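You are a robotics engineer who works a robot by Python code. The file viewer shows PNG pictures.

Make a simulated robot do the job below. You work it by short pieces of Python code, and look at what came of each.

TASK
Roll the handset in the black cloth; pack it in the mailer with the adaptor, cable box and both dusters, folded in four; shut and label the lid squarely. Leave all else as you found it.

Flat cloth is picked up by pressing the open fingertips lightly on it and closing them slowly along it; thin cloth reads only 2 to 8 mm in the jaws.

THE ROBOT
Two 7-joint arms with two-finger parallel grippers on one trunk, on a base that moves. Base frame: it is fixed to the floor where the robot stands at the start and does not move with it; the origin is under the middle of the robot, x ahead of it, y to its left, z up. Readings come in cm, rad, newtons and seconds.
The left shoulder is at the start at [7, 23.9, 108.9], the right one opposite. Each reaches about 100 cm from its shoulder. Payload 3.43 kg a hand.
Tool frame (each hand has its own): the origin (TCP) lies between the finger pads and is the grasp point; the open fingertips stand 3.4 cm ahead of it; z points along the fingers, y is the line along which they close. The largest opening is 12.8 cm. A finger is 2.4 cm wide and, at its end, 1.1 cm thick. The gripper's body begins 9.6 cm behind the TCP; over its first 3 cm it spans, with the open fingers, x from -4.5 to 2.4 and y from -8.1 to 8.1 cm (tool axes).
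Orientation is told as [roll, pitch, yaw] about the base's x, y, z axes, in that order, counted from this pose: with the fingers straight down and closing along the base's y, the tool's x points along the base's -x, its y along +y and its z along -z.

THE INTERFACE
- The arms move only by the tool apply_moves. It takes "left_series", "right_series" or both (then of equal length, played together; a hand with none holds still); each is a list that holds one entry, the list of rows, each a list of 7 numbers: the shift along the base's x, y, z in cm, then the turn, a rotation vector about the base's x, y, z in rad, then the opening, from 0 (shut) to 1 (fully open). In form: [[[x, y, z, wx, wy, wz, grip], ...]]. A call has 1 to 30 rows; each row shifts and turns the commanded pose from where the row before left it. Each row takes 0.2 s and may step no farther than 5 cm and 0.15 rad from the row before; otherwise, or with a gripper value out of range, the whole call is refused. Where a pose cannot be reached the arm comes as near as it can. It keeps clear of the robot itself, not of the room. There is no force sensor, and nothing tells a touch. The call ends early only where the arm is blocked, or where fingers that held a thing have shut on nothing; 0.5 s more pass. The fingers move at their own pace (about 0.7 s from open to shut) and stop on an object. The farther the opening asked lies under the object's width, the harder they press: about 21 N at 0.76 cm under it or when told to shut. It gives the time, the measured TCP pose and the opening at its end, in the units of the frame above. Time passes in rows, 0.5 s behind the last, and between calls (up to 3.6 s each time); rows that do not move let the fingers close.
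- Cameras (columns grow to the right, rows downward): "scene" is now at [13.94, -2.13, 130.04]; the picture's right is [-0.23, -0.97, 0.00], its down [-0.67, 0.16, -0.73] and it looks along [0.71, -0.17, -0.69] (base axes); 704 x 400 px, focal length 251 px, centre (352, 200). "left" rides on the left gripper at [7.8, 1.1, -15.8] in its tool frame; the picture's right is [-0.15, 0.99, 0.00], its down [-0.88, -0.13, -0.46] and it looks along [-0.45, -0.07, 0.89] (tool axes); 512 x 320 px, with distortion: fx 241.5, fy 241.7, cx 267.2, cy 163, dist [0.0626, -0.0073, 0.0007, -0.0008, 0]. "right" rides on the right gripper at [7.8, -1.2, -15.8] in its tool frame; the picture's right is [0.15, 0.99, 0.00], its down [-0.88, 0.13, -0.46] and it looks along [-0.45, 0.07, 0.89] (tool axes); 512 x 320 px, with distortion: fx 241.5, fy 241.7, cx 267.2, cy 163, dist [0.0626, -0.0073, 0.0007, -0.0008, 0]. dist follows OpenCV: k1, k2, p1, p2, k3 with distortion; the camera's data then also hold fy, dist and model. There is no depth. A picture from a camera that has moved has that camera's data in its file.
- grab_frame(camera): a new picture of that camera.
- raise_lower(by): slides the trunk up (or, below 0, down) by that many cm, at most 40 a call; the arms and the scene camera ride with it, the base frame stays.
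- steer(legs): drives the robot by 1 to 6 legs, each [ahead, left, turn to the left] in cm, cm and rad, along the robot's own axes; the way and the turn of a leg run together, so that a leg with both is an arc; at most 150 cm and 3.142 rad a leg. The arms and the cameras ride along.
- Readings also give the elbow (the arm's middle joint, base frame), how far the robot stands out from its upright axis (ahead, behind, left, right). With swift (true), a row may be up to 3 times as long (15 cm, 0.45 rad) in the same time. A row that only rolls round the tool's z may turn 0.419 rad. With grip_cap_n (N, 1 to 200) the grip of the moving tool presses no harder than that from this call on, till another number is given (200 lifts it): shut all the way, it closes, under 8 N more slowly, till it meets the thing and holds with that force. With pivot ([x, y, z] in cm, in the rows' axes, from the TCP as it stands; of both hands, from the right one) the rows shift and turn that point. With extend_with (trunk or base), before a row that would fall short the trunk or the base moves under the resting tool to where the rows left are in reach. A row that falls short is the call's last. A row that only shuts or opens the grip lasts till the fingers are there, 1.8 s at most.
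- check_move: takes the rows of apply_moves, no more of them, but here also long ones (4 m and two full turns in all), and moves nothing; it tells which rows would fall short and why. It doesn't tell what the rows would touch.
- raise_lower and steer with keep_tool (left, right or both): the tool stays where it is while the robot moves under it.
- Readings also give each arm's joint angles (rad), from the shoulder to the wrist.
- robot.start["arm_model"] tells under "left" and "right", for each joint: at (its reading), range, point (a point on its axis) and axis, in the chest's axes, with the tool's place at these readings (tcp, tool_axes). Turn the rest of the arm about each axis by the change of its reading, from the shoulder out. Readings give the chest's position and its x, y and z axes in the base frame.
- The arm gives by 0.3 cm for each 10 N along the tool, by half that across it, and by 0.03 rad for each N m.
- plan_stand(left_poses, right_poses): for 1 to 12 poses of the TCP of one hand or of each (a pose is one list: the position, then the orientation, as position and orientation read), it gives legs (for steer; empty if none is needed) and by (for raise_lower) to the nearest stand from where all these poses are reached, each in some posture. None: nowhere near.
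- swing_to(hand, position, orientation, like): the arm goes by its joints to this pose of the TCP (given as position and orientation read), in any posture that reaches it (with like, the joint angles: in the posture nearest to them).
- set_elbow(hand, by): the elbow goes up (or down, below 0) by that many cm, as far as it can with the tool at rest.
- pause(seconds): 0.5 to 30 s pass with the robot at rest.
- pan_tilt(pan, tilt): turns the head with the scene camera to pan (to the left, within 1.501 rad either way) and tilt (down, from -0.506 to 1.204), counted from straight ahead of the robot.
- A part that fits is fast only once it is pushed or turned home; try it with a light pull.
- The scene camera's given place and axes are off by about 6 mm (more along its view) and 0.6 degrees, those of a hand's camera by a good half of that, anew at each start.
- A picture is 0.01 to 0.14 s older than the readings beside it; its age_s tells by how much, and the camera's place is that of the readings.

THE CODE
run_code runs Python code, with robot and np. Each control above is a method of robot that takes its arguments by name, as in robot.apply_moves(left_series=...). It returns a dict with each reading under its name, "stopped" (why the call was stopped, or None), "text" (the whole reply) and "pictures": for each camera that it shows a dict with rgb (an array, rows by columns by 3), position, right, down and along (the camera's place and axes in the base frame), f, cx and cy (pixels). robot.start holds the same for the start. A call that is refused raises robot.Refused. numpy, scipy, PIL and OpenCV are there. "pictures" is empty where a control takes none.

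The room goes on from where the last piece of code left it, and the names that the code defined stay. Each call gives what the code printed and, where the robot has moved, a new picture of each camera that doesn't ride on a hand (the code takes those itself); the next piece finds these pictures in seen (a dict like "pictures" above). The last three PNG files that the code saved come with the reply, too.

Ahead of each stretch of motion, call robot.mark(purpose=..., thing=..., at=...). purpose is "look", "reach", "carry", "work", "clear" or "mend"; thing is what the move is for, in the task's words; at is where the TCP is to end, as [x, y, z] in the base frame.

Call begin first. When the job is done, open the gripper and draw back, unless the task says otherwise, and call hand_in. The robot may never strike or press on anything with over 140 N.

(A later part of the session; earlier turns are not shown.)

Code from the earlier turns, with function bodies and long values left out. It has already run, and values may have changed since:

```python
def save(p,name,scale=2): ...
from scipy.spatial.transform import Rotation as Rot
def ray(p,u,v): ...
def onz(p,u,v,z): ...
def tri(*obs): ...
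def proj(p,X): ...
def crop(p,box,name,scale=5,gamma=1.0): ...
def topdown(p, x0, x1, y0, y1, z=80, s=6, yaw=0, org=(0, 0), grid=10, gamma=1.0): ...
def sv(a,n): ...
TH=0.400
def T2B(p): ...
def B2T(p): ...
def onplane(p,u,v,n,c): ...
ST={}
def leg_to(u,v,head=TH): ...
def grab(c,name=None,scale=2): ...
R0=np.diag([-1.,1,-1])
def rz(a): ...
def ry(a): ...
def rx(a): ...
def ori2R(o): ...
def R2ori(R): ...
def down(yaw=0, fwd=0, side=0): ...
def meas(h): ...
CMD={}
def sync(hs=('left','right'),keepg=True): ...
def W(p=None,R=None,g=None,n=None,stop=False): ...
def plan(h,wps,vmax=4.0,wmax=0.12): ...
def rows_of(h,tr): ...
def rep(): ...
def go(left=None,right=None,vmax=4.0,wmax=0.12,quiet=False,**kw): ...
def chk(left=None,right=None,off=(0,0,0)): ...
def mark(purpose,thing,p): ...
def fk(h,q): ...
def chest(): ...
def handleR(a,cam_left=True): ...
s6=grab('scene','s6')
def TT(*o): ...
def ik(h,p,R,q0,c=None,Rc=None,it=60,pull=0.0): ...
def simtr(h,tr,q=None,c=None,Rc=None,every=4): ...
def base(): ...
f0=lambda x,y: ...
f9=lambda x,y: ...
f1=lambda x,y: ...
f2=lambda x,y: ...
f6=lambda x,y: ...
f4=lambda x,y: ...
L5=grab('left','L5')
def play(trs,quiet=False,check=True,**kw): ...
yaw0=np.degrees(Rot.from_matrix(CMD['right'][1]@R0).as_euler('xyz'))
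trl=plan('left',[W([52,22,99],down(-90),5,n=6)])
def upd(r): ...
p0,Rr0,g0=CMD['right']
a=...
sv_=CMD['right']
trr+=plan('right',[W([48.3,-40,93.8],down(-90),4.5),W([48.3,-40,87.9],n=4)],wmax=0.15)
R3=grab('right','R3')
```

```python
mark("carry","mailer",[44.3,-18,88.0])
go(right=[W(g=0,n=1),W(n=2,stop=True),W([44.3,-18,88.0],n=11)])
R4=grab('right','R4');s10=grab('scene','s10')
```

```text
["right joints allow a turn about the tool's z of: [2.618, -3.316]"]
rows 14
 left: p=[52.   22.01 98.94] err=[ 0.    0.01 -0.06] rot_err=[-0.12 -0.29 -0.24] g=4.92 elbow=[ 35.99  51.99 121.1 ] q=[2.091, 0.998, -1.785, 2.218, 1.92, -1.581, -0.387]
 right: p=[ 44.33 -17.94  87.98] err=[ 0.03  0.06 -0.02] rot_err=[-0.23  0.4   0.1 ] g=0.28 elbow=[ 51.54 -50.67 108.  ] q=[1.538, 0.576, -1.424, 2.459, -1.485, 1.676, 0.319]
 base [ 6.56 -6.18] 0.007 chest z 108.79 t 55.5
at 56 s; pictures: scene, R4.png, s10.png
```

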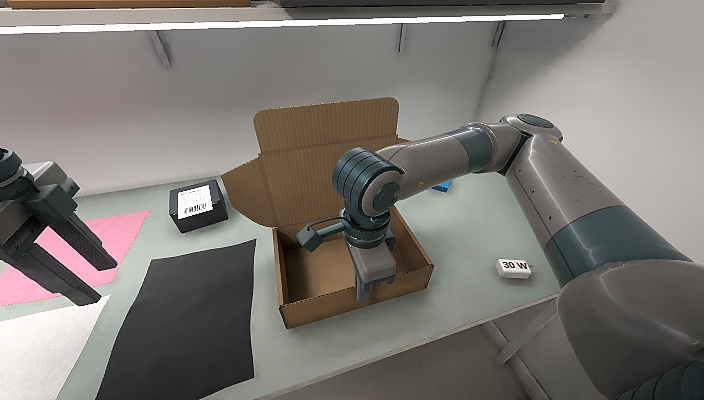

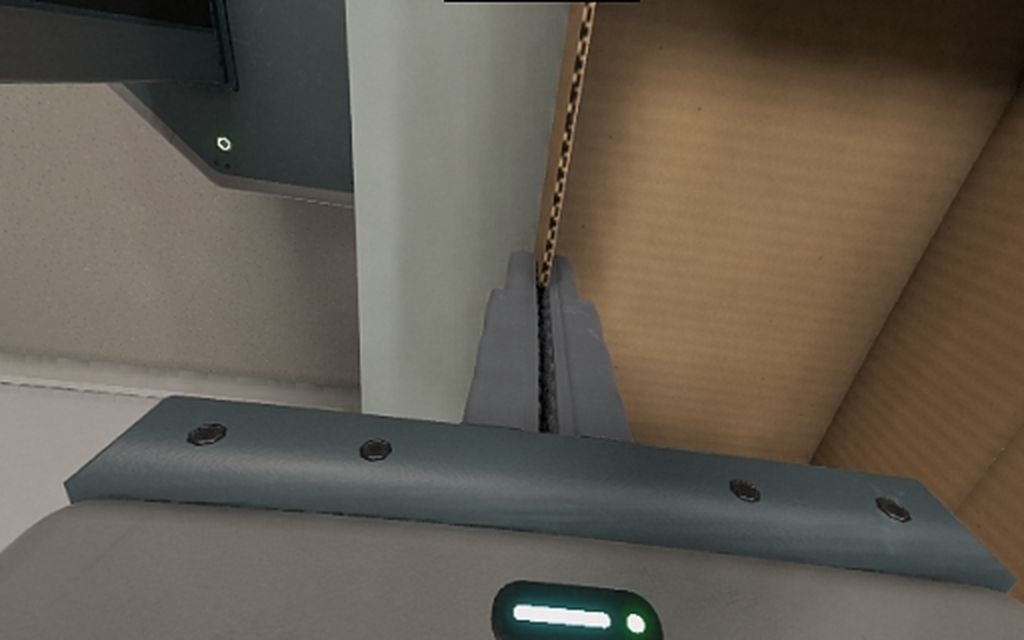

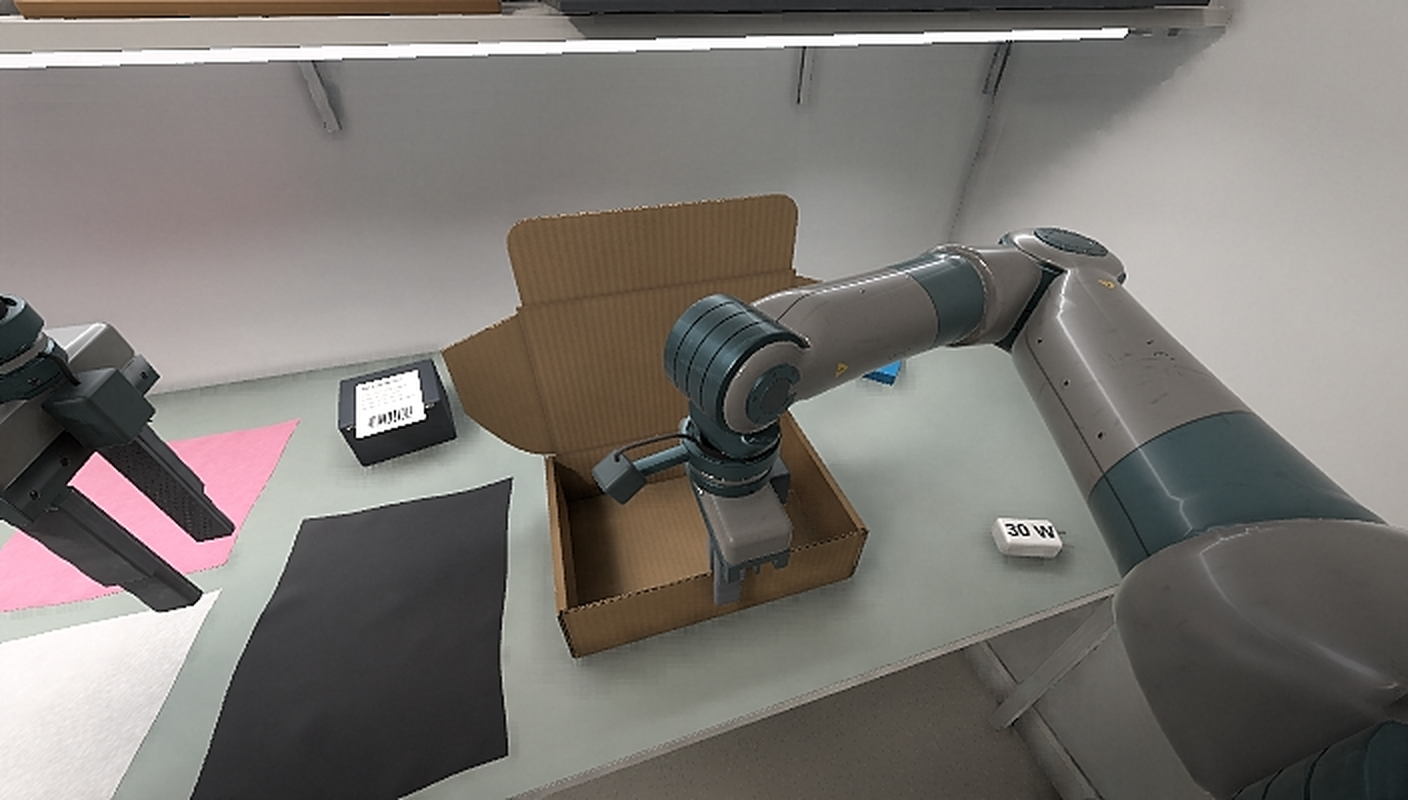

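```python
print('rack',B2T(onz(s6,304,245,0)),B2T(onz(s6,619,283,0)))
trr=plan('right',[W(g=4.5,n=2,stop=True),W([44.8,-19.5,93.8],n=3),W([50,-44,94.5],g=7),W([62,-55,93],g=9),W([77,-54,91],g=10)])
trl=plan('left',[W(n=8),W([48.5,33,97],n=10)])
simtr('right',trr,every=3)
```

```text
rack [66.6  95.85  0.  ] [ 66.51 -85.59   0.  ]
0 [ 44.3 -18.   88. ] [ 1.53  0.59 -1.43  2.45 -1.5   1.67  0.31] 0.0 0.0 el [ 51.34 -50.88 107.91] wr [ 44.32 -18.   111.59]
3 [ 44.56 -18.77  92.21] [ 1.61  0.61 -1.36  2.44 -1.37  1.69  0.28] 0.0 0.0 el [ 50.84 -51.66 111.05] wr [ 44.58 -18.77 115.8 ]
6 [ 45.49 -23.25  94.13] [ 1.63  0.74 -1.32  2.43 -1.32  1.72  0.16] 0.0 0.0 el [ 47.53 -56.5  111.84] wr [ 45.5  -23.25 117.72]
9 [ 47.27 -33.83  94.42] [ 1.61  1.05 -1.3   2.4  -1.32  1.76 -0.19] 0.0 0.0 el [ 37.99 -65.55 110.83] wr [ 47.29 -33.83 118.  ]
12 [ 50.  -44.   94.5] [ 1.6   1.27 -1.31  2.24 -1.38  1.79 -0.56] 0.0 0.0 el [ 29.82 -69.97 110.23] wr [ 50.01 -44.01 118.09]
15 [ 56.37 -52.34  93.77] [ 1.59  1.29 -1.35  1.95 -1.48  1.79 -0.89] 0.0 0.0 el [ 28.77 -70.39 109.89] wr [ 56.38 -52.35 117.37]
18 [ 65.12 -54.91  92.59] [ 1.59  1.15 -1.4   1.63 -1.55  1.76 -1.08] 0.0 0.0 el [ 34.49 -67.75 109.84] wr [ 65.13 -54.91 116.18]
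21 [ 75.29 -54.14  91.23] [ 1.59  0.91 -1.43  1.24 -1.61  1.72 -1.24] 0.0 0.0 el [ 42.72 -61.83 109.97] wr [ 75.3  -54.15 114.82]
22 [ 77. -54.  91.] [ 1.59  0.87 -1.44  1.15 -1.62  1.71 -1.28] 0.0 0.0 el [ 44.13 -60.48 110.01] wr [ 77.01 -54.01 114.59]
at 56 s; pictures: none, as the robot has not moved
```

```python
mark("reach","handset",[77,-54,91])
play({'left':trl,'right':trr})
R5=grab('right','R5');s11=grab('scene','s11')
```

```text
["left joints allow a turn about the tool's z of: [2.269, -3.665]", "right joints allow a turn about the tool's z of: [4.189, -1.571]"]
rows 23
 left: p=[48.54 32.95 96.95] err=[ 0.04 -0.05 -0.05] rot_err=[-0.11 -0.29 -0.13] g=4.92 elbow=[ 26.    58.17 115.3 ] q=[2.077, 1.304, -1.777, 2.253, 1.845, -1.7, -0.627]
 right: p=[ 77.1  -54.09  90.95] err=[ 0.1  -0.09 -0.05] rot_err=[-0.    0.29  0.1 ] g=10.08 elbow=[ 44.19 -60.59 108.8 ] q=[1.539, 0.864, -1.328, 1.164, -1.676, 1.765, -1.278]
 base [ 6.56 -6.18] 0.007 chest z 108.88 t 61.6
at 62 s; pictures: scene, R5.png, s11.png
```

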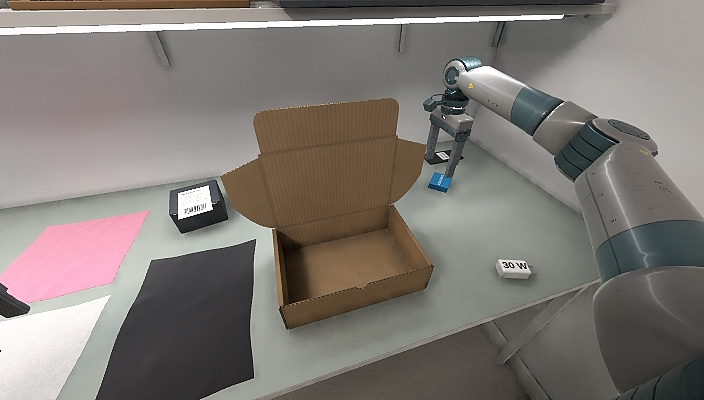

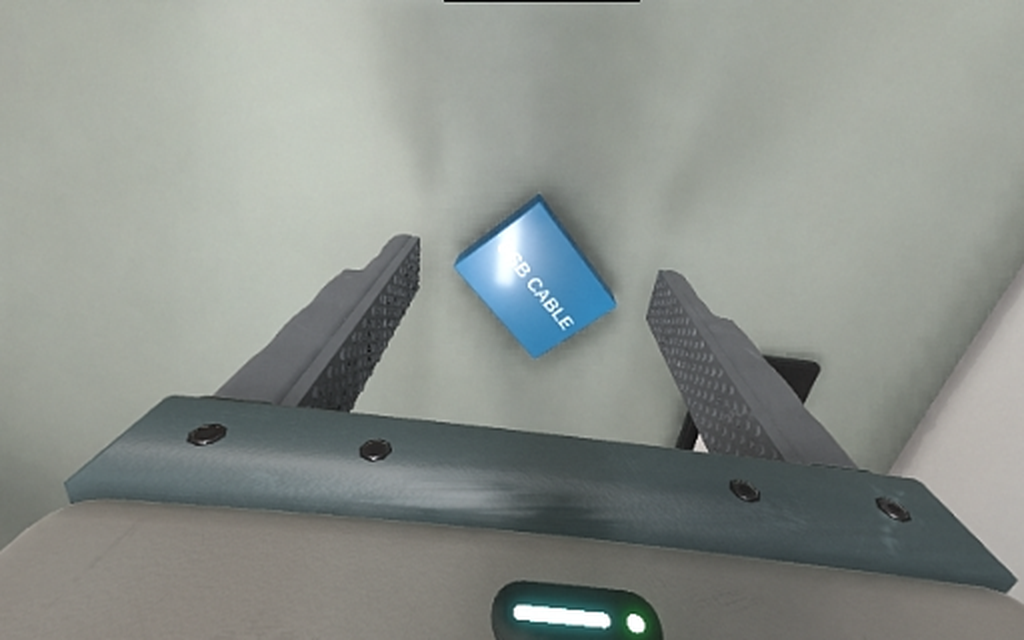

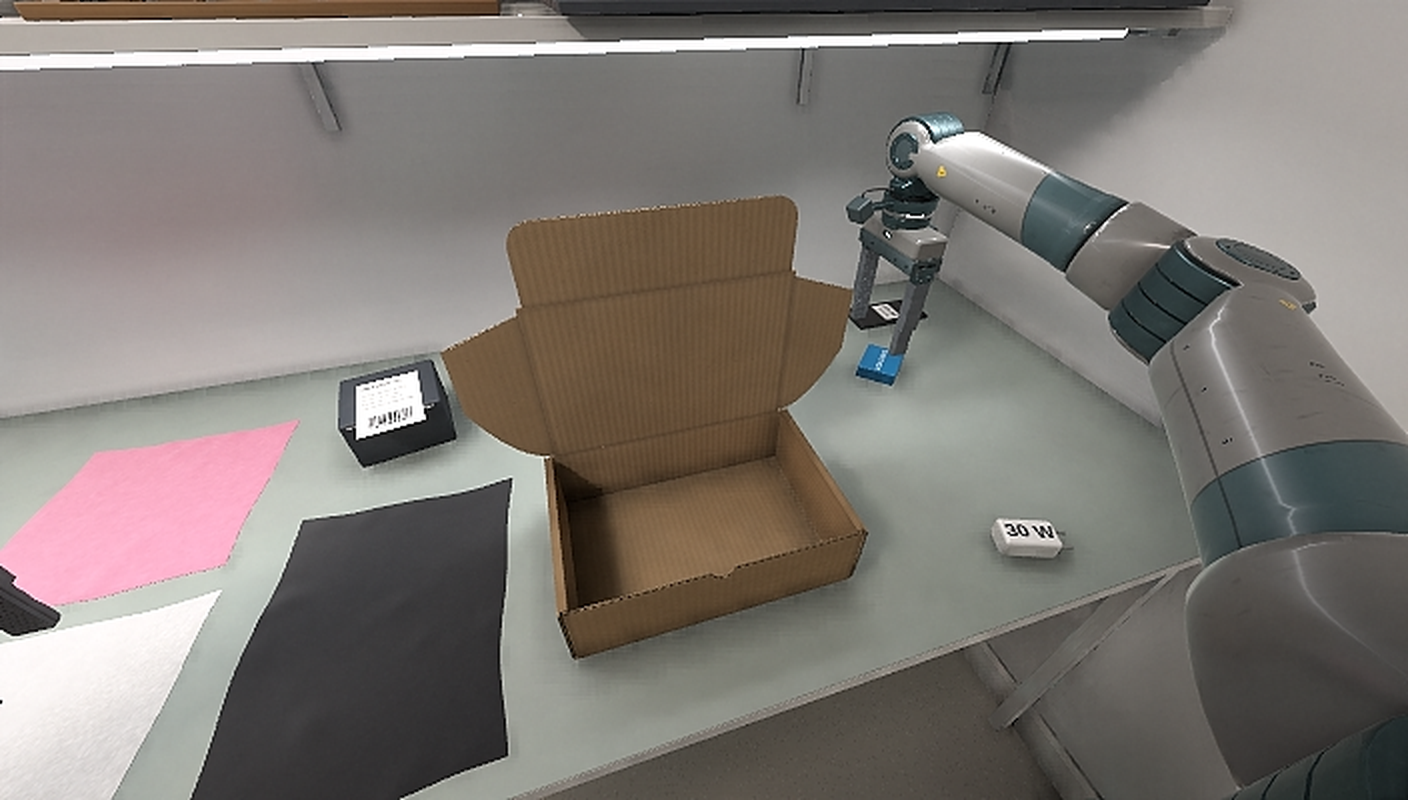

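```python
crop(s11,(410,135,480,200),'a.png',12,0.8)
sv(np.hstack([topdown(R5,68,104,-80,-45,z=80.8,s=16,yaw=TH,grid=5),topdown(s11,68,104,-80,-45,z=80.8,s=16,yaw=TH,grid=5)]),'b.png')
for z in (81.5,82,82.5): print([B2T(onz(R5,x/2,y/2,z))[:2] for x,y in ((454,266),(541,202),(617,305),(535,358))])
print(B2T(onz(R5,539/2,194/2,80)),B2T(onz(L5,264,154,80)))
```

```text
[array([ 72.97, -56.04]), array([ 77.17, -51.89]), array([ 82.36, -57.02]), array([ 78.24, -61.2 ])]
[array([ 73.03, -55.85]), array([ 77.15, -51.78]), array([ 82.24, -56.8 ]), array([ 78.2 , -60.91])]
[array([ 73.09, -55.66]), array([ 77.13, -51.67]), array([ 82.11, -56.59]), array([ 78.15, -60.61])]
[ 77.06 -51.82  80.  ] [ 77.03 -51.67  80.  ]
at 62 s; pictures: a.png, b.png
```

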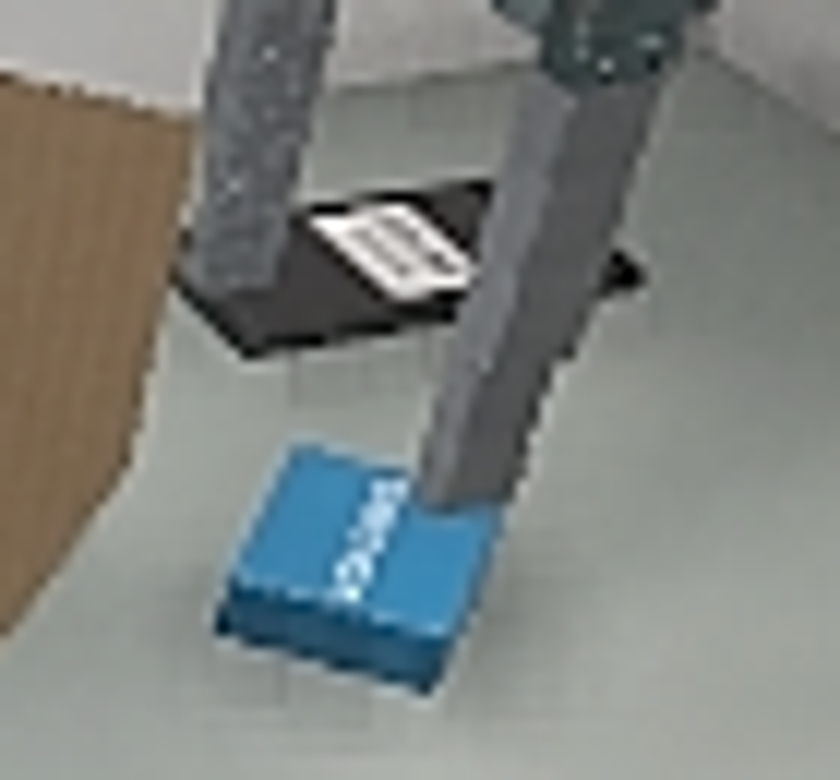

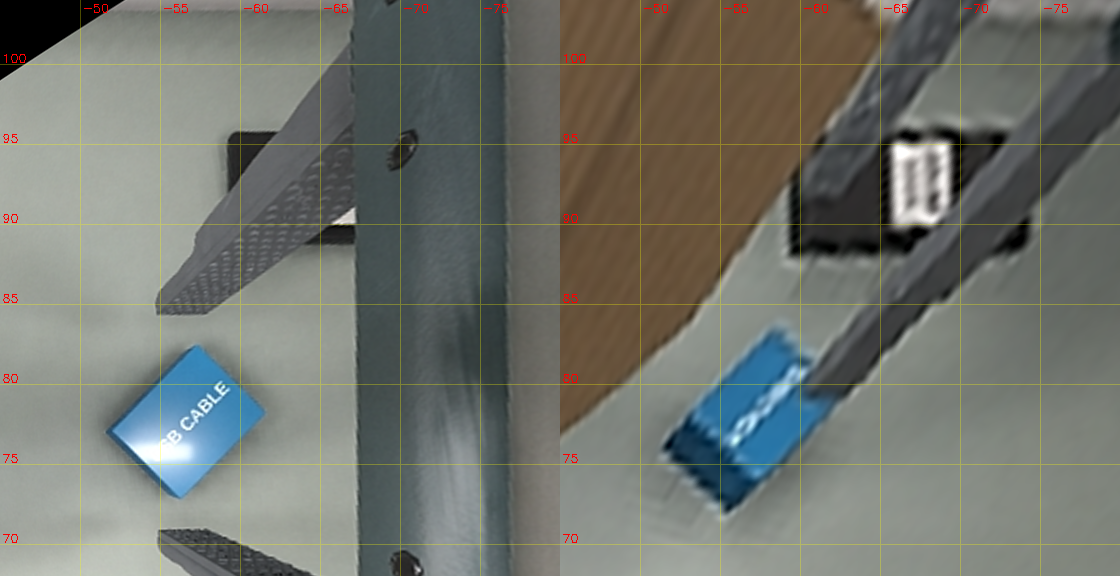

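```python
def drive(u,v,head=0,**kw):
    r=upd(robot.steer(legs=[leg_to(u,v,TH+np.radians(head))],**kw))
    extra=[l for l in r['text'].split('\n') if l.split(':')[0] not in robot.start]
    print('drive',r['stopped'],extra); sync(); rep()
mark("reach","handset",[89.5,-66,91])
drive(19,-18.2)
R6=grab('right','R6')
sv(topdown(R6,80,104,-80,-52,z=80.8,s=24,yaw=TH,grid=2),'b.png')
```

```text
drive None []
 left: p=[61.2  20.78 96.97] err=[0. 0. 0.] rot_err=[0. 0. 0.] g=4.92 elbow=[ 38.92  46.08 115.3 ] q=[2.077, 1.302, -1.777, 2.251, 1.847, -1.702, -0.627]
 right: p=[ 89.31 -66.42  90.99] err=[0. 0. 0.] rot_err=[0. 0. 0.] g=10.08 elbow=[ 56.4  -72.81 108.8 ] q=[1.539, 0.866, -1.328, 1.166, -1.676, 1.765, -1.276]
 base [ 18.97 -18.32] 0.007 chest z 108.89 t 63.7
at 64 s; pictures: scene, R6.png, b.png
```

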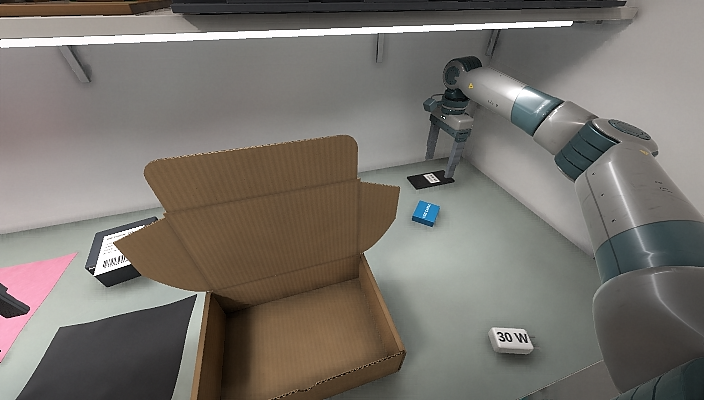

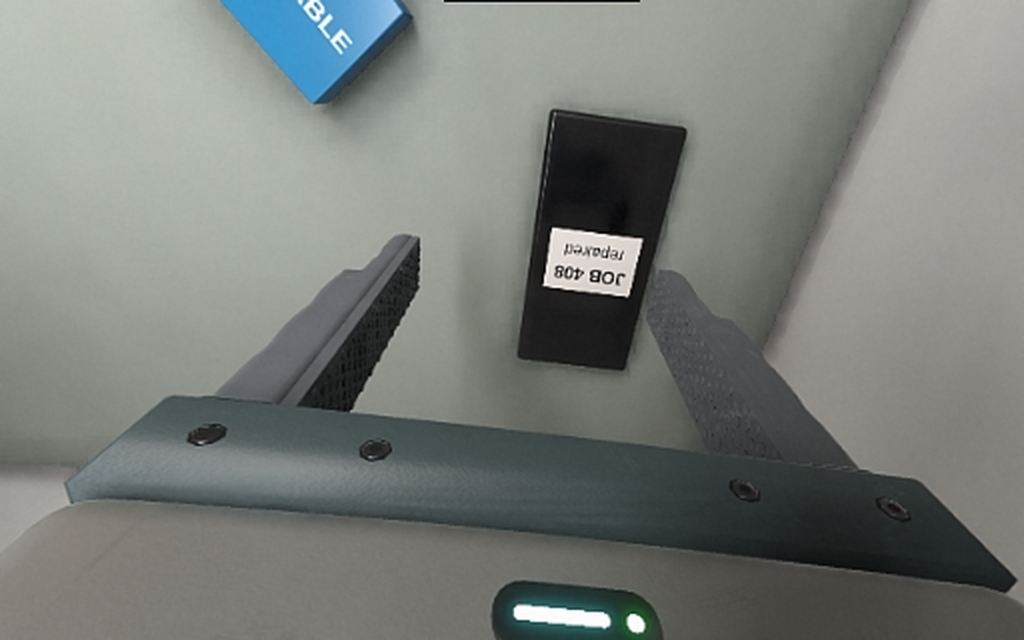

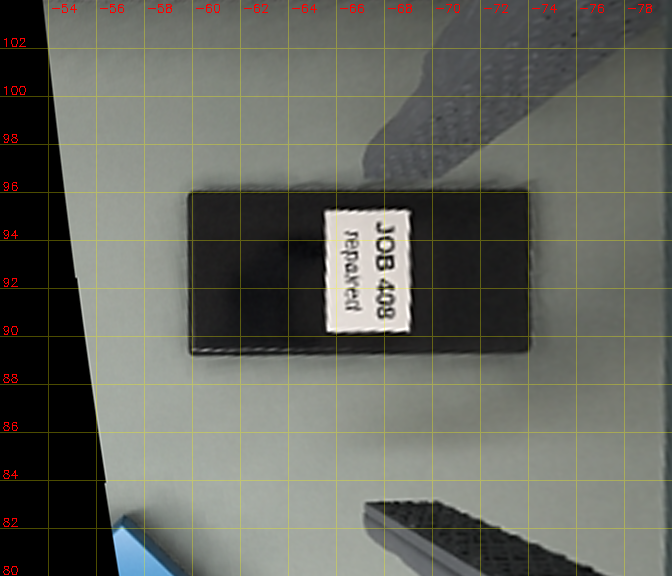

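```python
print(TT((R5,535/2,358/2),(R6,314/2,104/2)),TT((R5,617/2,305/2),(R6,410/2,14/2)),TT((R5,821/2,362/2),(R6,687/2,127/2)))
for z in(80.8,):
    c=np.array([B2T(onz(R6,x/2,y/2,z)) for x,y in((552,111),(687,127),(625,369),(518,358))]);print(c,c.mean(0))
crop(R6,(170,100,370,200),'a.png',6,0.8)
def tool2T(h,x,pose=None):
    p,R,g=pose or meas(h); return p+np.atleast_2d(x)@R.T
g=ST['right_opening']
print((proj(R6,[T2B(x) for x in tool2T('right',[[1.2,-g/2,3.4],[1.2,-g/2-1.1,3.4],[-1.2,-g/2,3.4],[1.2,g/2,3.4],[1.2,g/2+1.1,3.4],[-1.2,g/2,3.4]])])-[170,100])*6)
```

```text
(array([ 78.22, -61.33,  81.34]), array([0.05, 0.05])) (array([ 82.49, -57.16,  81.09]), array([0.04, 0.04])) (array([ 96.38, -59.81,  79.74]), array([0.07, 0.07]))
[[ 89.32 -60.    80.8 ]
 [ 96.02 -59.81  80.8 ]
 [ 96.21 -73.97  80.8 ]
 [ 89.43 -74.14  80.8 ]] [ 92.74 -66.98  80.8 ]
[[ 222.02  125.06]
 [ 139.16  113.15]
 [ 216.96  286.11]
 [ 943.88  225.81]
 [1020.34  236.15]
 [ 901.88  376.31]]
at 64 s; pictures: a.png
```

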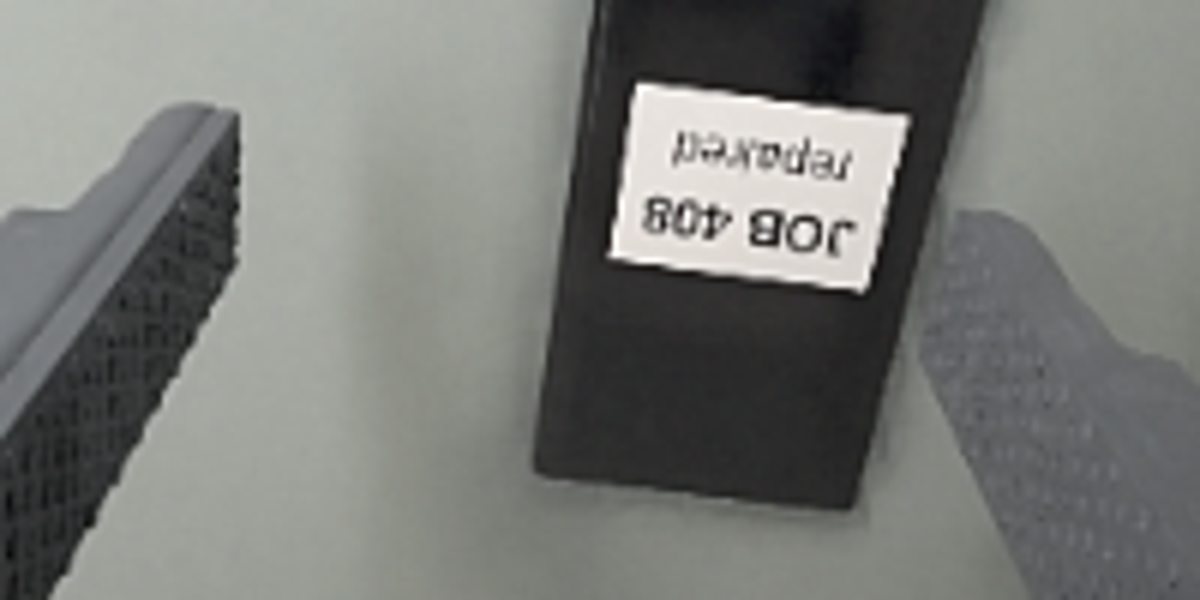

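```python
mark("reach","handset",[92.6,-66.9,83.3])
go(right=[W([92.4,-66.85,86.5],down(-89.4),9.3,n=3),W([92.6,-66.9,83.3],n=4)])
R7=grab('right','R7')
```

```text
["right joints allow a turn about the tool's z of: [4.363, -1.571]"]
rows 7
 left: p=[61.22 20.8  96.96] err=[ 0.02  0.02 -0.01] rot_err=[ 0.   -0.    0.11] g=4.92 elbow=[ 38.92  46.08 115.3 ] q=[2.077, 1.302, -1.777, 2.251, 1.847, -1.702, -0.627]
 right: p=[ 92.64 -66.9   83.39] err=[0.04 0.   0.09] rot_err=[0.   0.   0.08] g=9.28 elbow=[ 58.7 -70.2 105.6] q=[1.447, 0.782, -1.351, 0.986, -1.717, 1.63, -1.391]
 base [ 18.97 -18.32] 0.007 chest z 108.89 t 65.6
at 66 s; pictures: scene, R7.png
```

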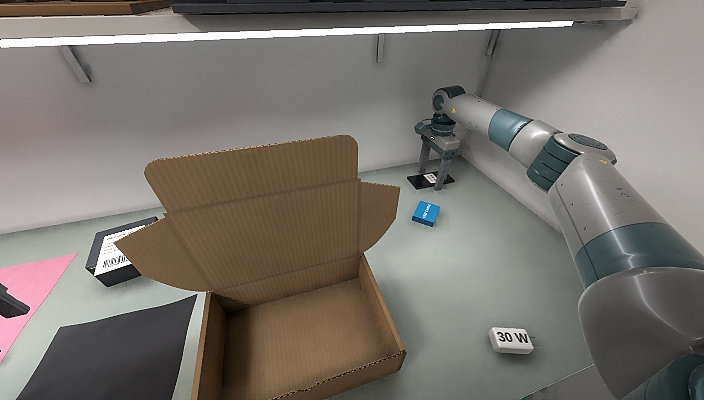

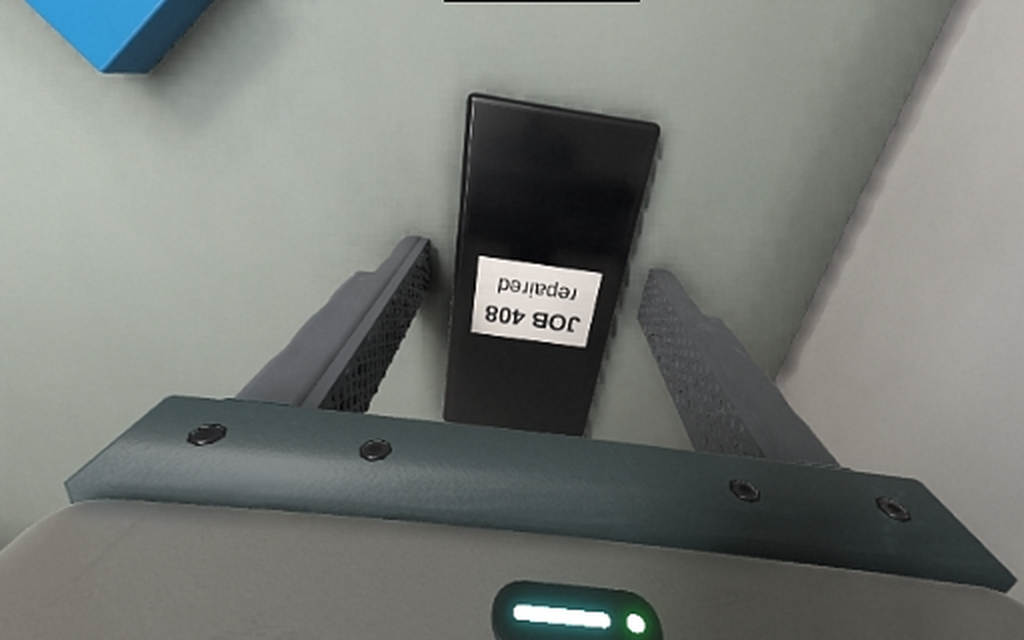

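```python
mark("carry","handset",[91,-66,91.5])
go(right=[W([92.65,-66.9,83.45],g=6.2,n=2),W(g=0,n=1),W(n=1,stop=True),W([92.3,-66.7,87],n=3),W([90.5,-66,91.5],n=3)])
R8=grab('right','R8')
```

```text
["right joints allow a turn about the tool's z of: [4.363, -1.571]"]
rows 10
 left: p=[61.24 20.76 96.96] err=[ 0.04 -0.02 -0.01] rot_err=[0.   0.06 0.  ] g=4.92 elbow=[ 38.92  46.08 115.3 ] q=[2.075, 1.302, -1.777, 2.251, 1.847, -1.702, -0.627]
 right: p=[ 90.5  -66.03  91.45] err=[ 0.   -0.03 -0.05] rot_err=[0.11 0.12 0.08] g=7.12 elbow=[ 57.37 -71.81 109.1 ] q=[1.55, 0.831, -1.328, 1.114, -1.684, 1.768, -1.312]
 base [ 18.97 -18.32] 0.007 chest z 108.88 t 68.6
at 69 s; pictures: scene, R8.png
```

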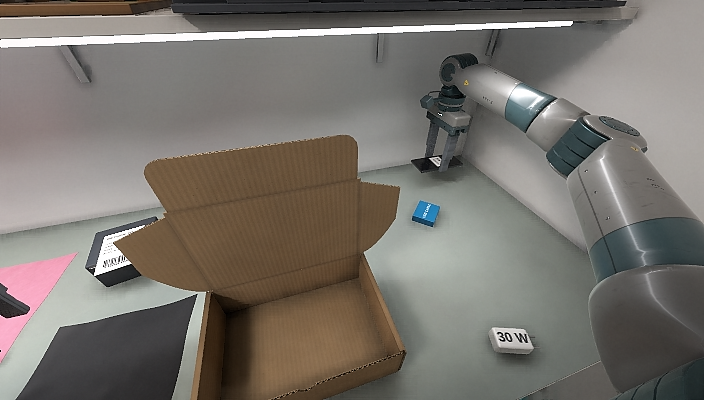

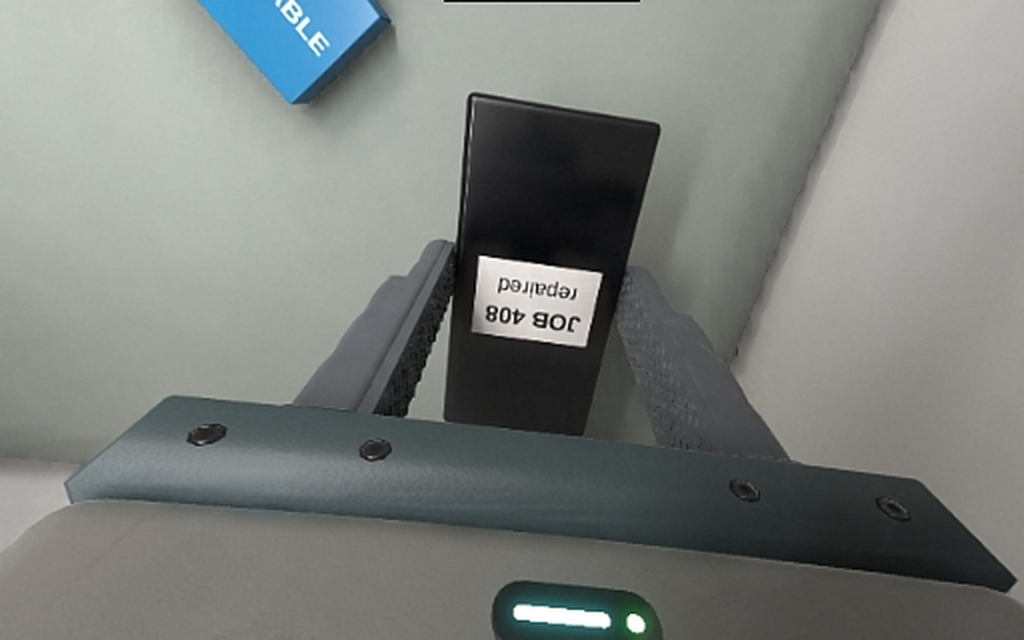

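```python
z=meas('right')[0][2]-2.6
c=np.array([B2T(onz(R8,x/2,y/2,z)) for x,y in((468,100),(661,130),(583,434),(444,419))]);print(c-meas('right')[0])
mark("carry","handset",[66,-54,91.5])
drive(-5,-6)
trr=plan('right',[W([54,-46,95]),W([48,-20,96]),W([49,8,92]),W([49.5,14.8,86])])
trl=plan('left',[W([40,41,93],n=12)])
simtr('right',trr,every=3);simtr('left',trl)
```

```text
[[-3.26  6.69 -2.6 ]
 [ 3.51  6.8  -2.6 ]
 [ 3.55 -6.89 -2.6 ]
 [-3.11 -7.03 -2.6 ]]
drive None []
 left: p=[37.33 32.7  96.94] err=[0. 0. 0.] rot_err=[0. 0. 0.] g=4.92 elbow=[ 15.29  58.24 115.3 ] q=[2.075, 1.302, -1.778, 2.251, 1.847, -1.702, -0.627]
 right: p=[ 65.72 -54.39  91.43] err=[0. 0. 0.] rot_err=[0. 0. 0.] g=7.12 elbow=[ 32.49 -59.77 109.1 ] q=[1.552, 0.829, -1.328, 1.11, -1.684, 1.768, -1.314]
 base [-5.5  -6.08] -0.011 chest z 108.88 t 71.2
0 [ 64.01 -53.38  91.97] [ 1.55  0.86 -1.33  1.19 -1.66  1.78 -1.26] 0.0 0.0 el [ 31.68 -60.57 109.09] wr [ 64.09 -53.43 115.56]
3 [ 55.81 -48.13  94.54] [ 1.58  0.99 -1.33  1.61 -1.55  1.82 -0.96] 0.0 0.0 el [ 27.3  -64.32 109.96] wr [ 55.89 -48.19 118.13]
6 [ 51.73 -40.7   95.41] [ 1.63  0.97 -1.37  1.83 -1.47  1.8  -0.7 ] 0.0 0.0 el [ 28.17 -63.6  111.07] wr [ 51.81 -40.75 119.  ]
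9 [ 49.07 -30.44  95.84] [ 1.67  0.82 -1.41  1.96 -1.41  1.76 -0.42] 0.0 0.0 el [ 32.74 -59.26 112.58] wr [ 49.15 -30.49 119.43]
12 [ 48. -20.  96.] [ 1.7   0.6  -1.44  1.96 -1.39  1.72 -0.21] 0.0 0.0 el [ 38.13 -51.89 114.  ] wr [ 48.08 -20.05 119.59]
15 [ 48.17 -10.2   95.51] [ 1.7   0.38 -1.46  1.85 -1.41  1.69 -0.09] 0.0 0.0 el [ 42.04 -43.18 114.51] wr [ 48.25 -10.25 119.09]
18 [48.56 -0.55 94.12] [ 1.69  0.16 -1.48  1.69 -1.44  1.66 -0.04] 0.0 0.0 el [ 44.01 -33.91 114.17] wr [ 48.64  -0.6  117.71]
21 [49.  8. 92.] [ 1.67 -0.04 -1.51  1.48 -1.48  1.63 -0.05] 0.0 0.0 el [ 44.06 -25.4  113.12] wr [ 49.08   7.95 115.59]
24 [49.5 14.8 86. ] [ 1.59 -0.2  -1.57  1.27 -1.55  1.57 -0.1 ] 0.0 0.0 el [ 42.93 -18.41 109.59] wr [ 49.58  14.75 109.59]
0 [37.46 33.11 96.75] [ 2.07  1.3  -1.78  2.23  1.84 -1.7  -0.64] 0.0 0.0 el [ 15.42  58.27 115.17] wr [ 37.42  33.12 120.35]
4 [38.42 36.1  95.33] [ 2.04  1.35 -1.8   2.18  1.78 -1.7  -0.74] 0.0 0.0 el [ 13.92  58.91 113.93] wr [ 38.38  36.11 118.93]
8 [39.53 39.53 93.7 ] [ 2.02  1.39 -1.82  2.11  1.73 -1.69 -0.86] 0.0 0.0 el [ 12.5   59.42 112.81] wr [ 39.49  39.54 117.3 ]
11 [40. 41. 93.] [ 2.    1.4  -1.83  2.08  1.71 -1.68 -0.91] 0.0 0.0 el [ 12.01  59.58 112.42] wr [ 39.96  41.01 116.6 ]
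at 71 s; pictures: scene
```

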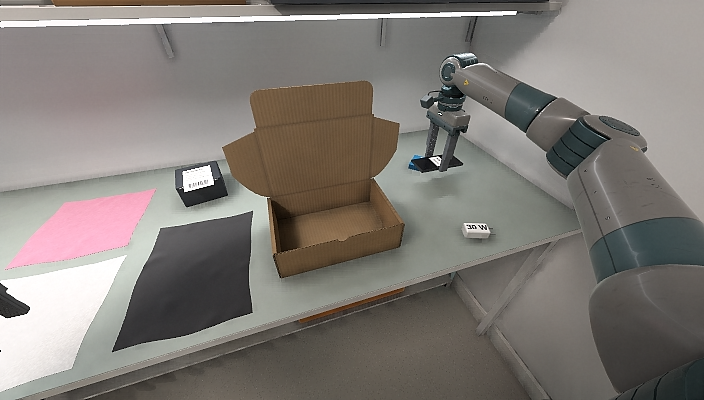

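```python
trr=plan('right',[W([54,-47,95]),W([48,-20,96]),W([49,7,93.5]),W([49.6,14.85,87],n=3),W([49.6,14.85,83.85],n=4)])
mark("carry","handset",[49.6,14.85,83.85])
play({'left':trl,'right':trr})
R9=grab('right','R9');s12=grab('scene');L6=grab('left','L6')
```

```text
["left joints allow a turn about the tool's z of: [2.094, -3.84]", "right joints allow a turn about the tool's z of: [2.967, -2.793]"]
rows 28
 left: p=[39.98 40.97 93.05] err=[-0.02 -0.03  0.05] rot_err=[-0.   -0.06 -0.  ] g=4.92 elbow=[ 11.8  59.5 112.1] q=[1.99, 1.407, -1.796, 2.091, 1.717, -1.696, -0.895]
 right: p=[49.57 14.94 83.9 ] err=[-0.03  0.09  0.05] rot_err=[-0.11 -0.    0.  ] g=7.12 elbow=[ 42.86 -18.55 108.2 ] q=[1.562, -0.202, -1.583, 1.285, -1.576, 1.555, -0.094]
 base [-5.5  -6.08] -0.011 chest z 108.61 t 78.1
at 78 s; pictures: scene, R9.png, L6.png
```

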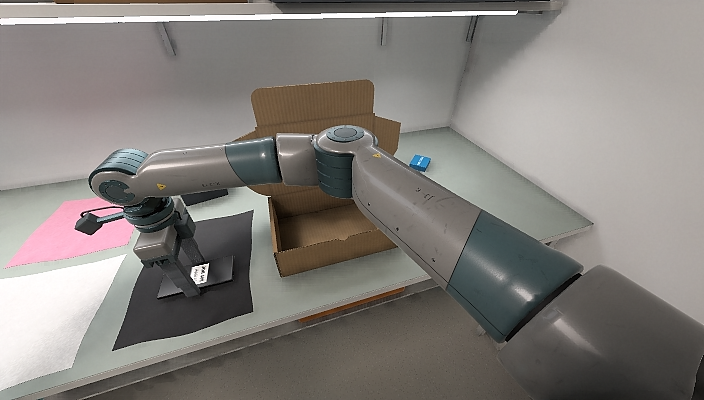

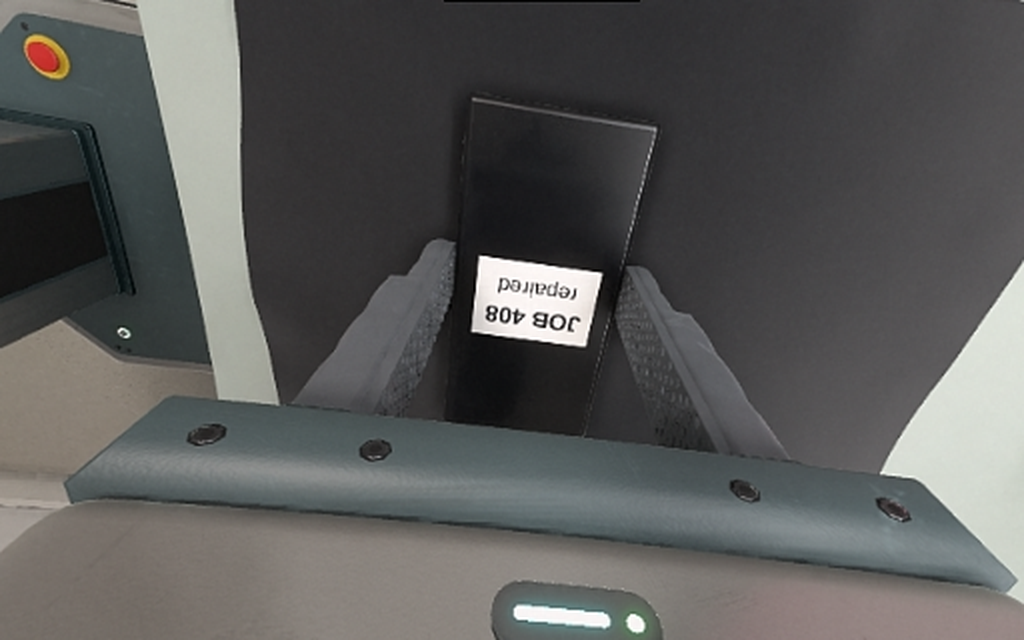

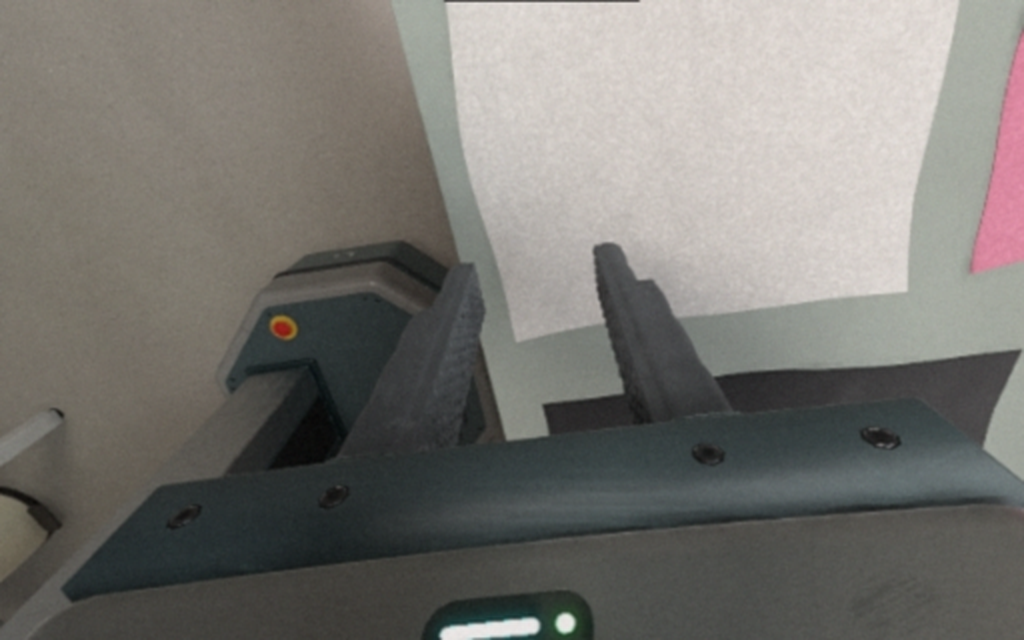

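```python
mark("clear","handset",[49.6,14.85,88])
go(right=[W([49.6,14.85,83.7],n=1),W(g=8.6,n=2,stop=True),W([49.4,14.3,88.5],n=2)],quiet=True)
R10=grab('right','R10')
mark("reach","mailer",[44.3,-18,87.9])
go(right=[W([47.5,4,94.3],g=7),W([44.5,-15.5,94.3],g=4.5),W([44.3,-18,91.5],n=2),W([44.3,-18,87.9],n=2)],quiet=True)
R11=grab('right','R11')
```

```text
["right joints allow a turn about the tool's z of: [3.142, -2.793]"]
["right joints allow a turn about the tool's z of: [2.967, -2.793]"]
at 83 s; pictures: scene, R10.png, R11.png
```

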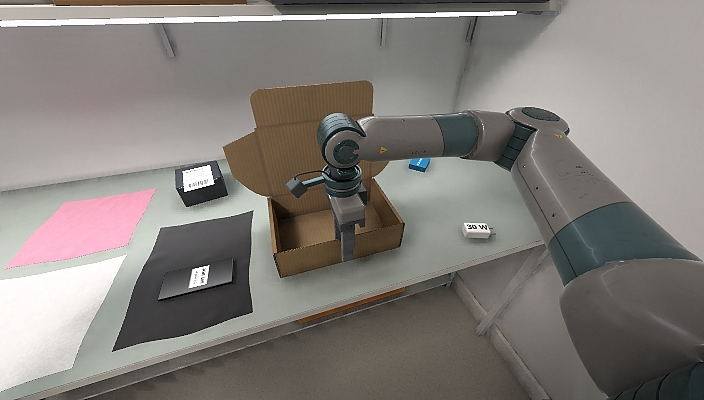

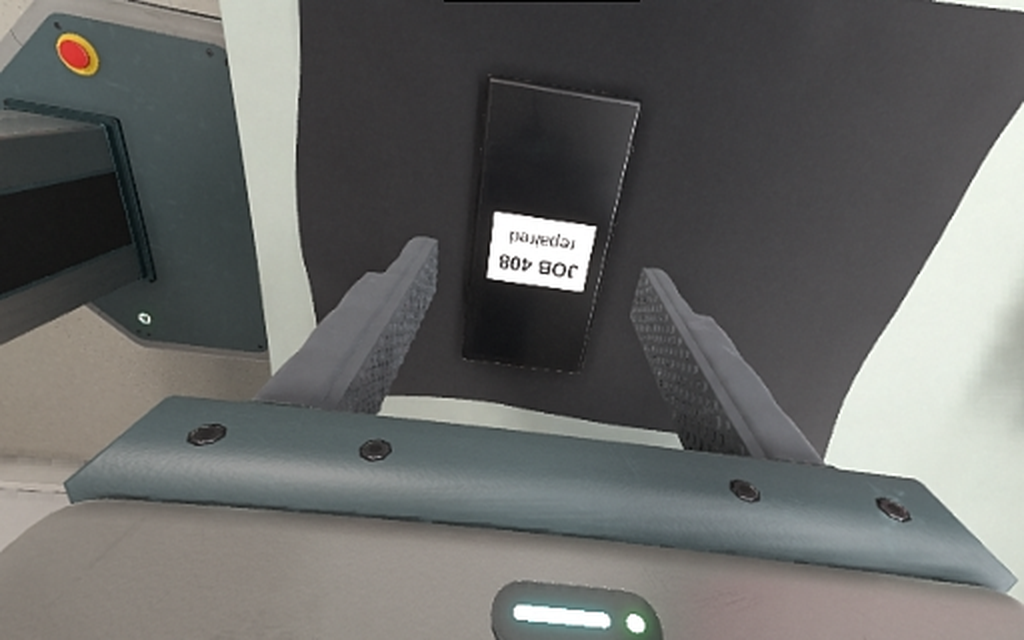

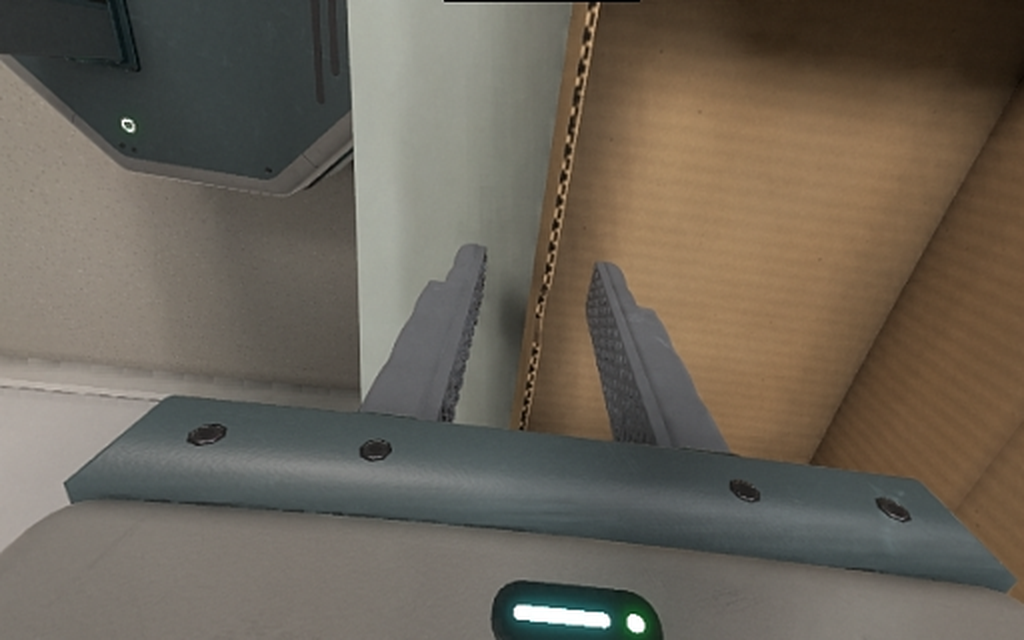

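```python
mark("carry","mailer",[44.3,-30,88.0])
go(right=[W(g=0,n=1),W(n=2,stop=True),W([44.3,-30,88.0],n=7)],quiet=True)
mark("reach","black cloth",[39.5,5,93.5])
go(right=[W(g=4.5,n=2,stop=True),W([44.3,-29.7,93.6],n=3),W([40.5,-21,93.5],n=4)],left=[W([40.5,-1,93.5],g=4.5)])
drive(-5.5,20)
r=upd(robot.pan_tilt(pan=0.0,tilt=0.85))
s13=grab('scene','s13');L7=grab('left','L7');R12=grab('right','R12')
```

```text
["right joints allow a turn about the tool's z of: [3.316, -2.618]"]
["left joints allow a turn about the tool's z of: [3.142, -3.491]", "right joints allow a turn about the tool's z of: [3.142, -2.967]"]
rows 12
 left: p=[40.44 -1.02 93.54] err=[-0.06 -0.02  0.04] rot_err=[0.   0.11 0.11] g=4.62 elbow=[ 39.88  32.43 122.7 ] q=[1.934, 0.429, -1.742, 2.138, 1.84, -1.384, 0.075]
 right: p=[ 40.41 -20.94  93.56] err=[-0.09  0.06  0.06] rot_err=[-0.11  0.11  0.17] g=4.48 elbow=[ 36.66 -54.26 113.2 ] q=[1.679, 0.667, -1.436, 2.227, -1.381, 1.679, -0.009]
 base [-5.5  -6.08] -0.011 chest z 108.9 t 89.5
drive None []
 left: p=[40.4  25.62 93.48] err=[0. 0. 0.] rot_err=[0. 0. 0.] g=4.62 elbow=[ 39.52  59.07 122.7 ] q=[1.932, 0.429, -1.742, 2.138, 1.838, -1.384, 0.075]
 right: p=[40.53  5.67 93.57] err=[0. 0. 0.] rot_err=[0. 0. 0.] g=4.48 elbow=[ 37.13 -27.75 113.2 ] q=[1.677, 0.667, -1.436, 2.225, -1.381, 1.679, -0.009]
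 base [-5.42 19.95] 0.004 chest z 108.9 t 91.8
at 93 s; pictures: scene, s13.png, L7.png, R12.png
```

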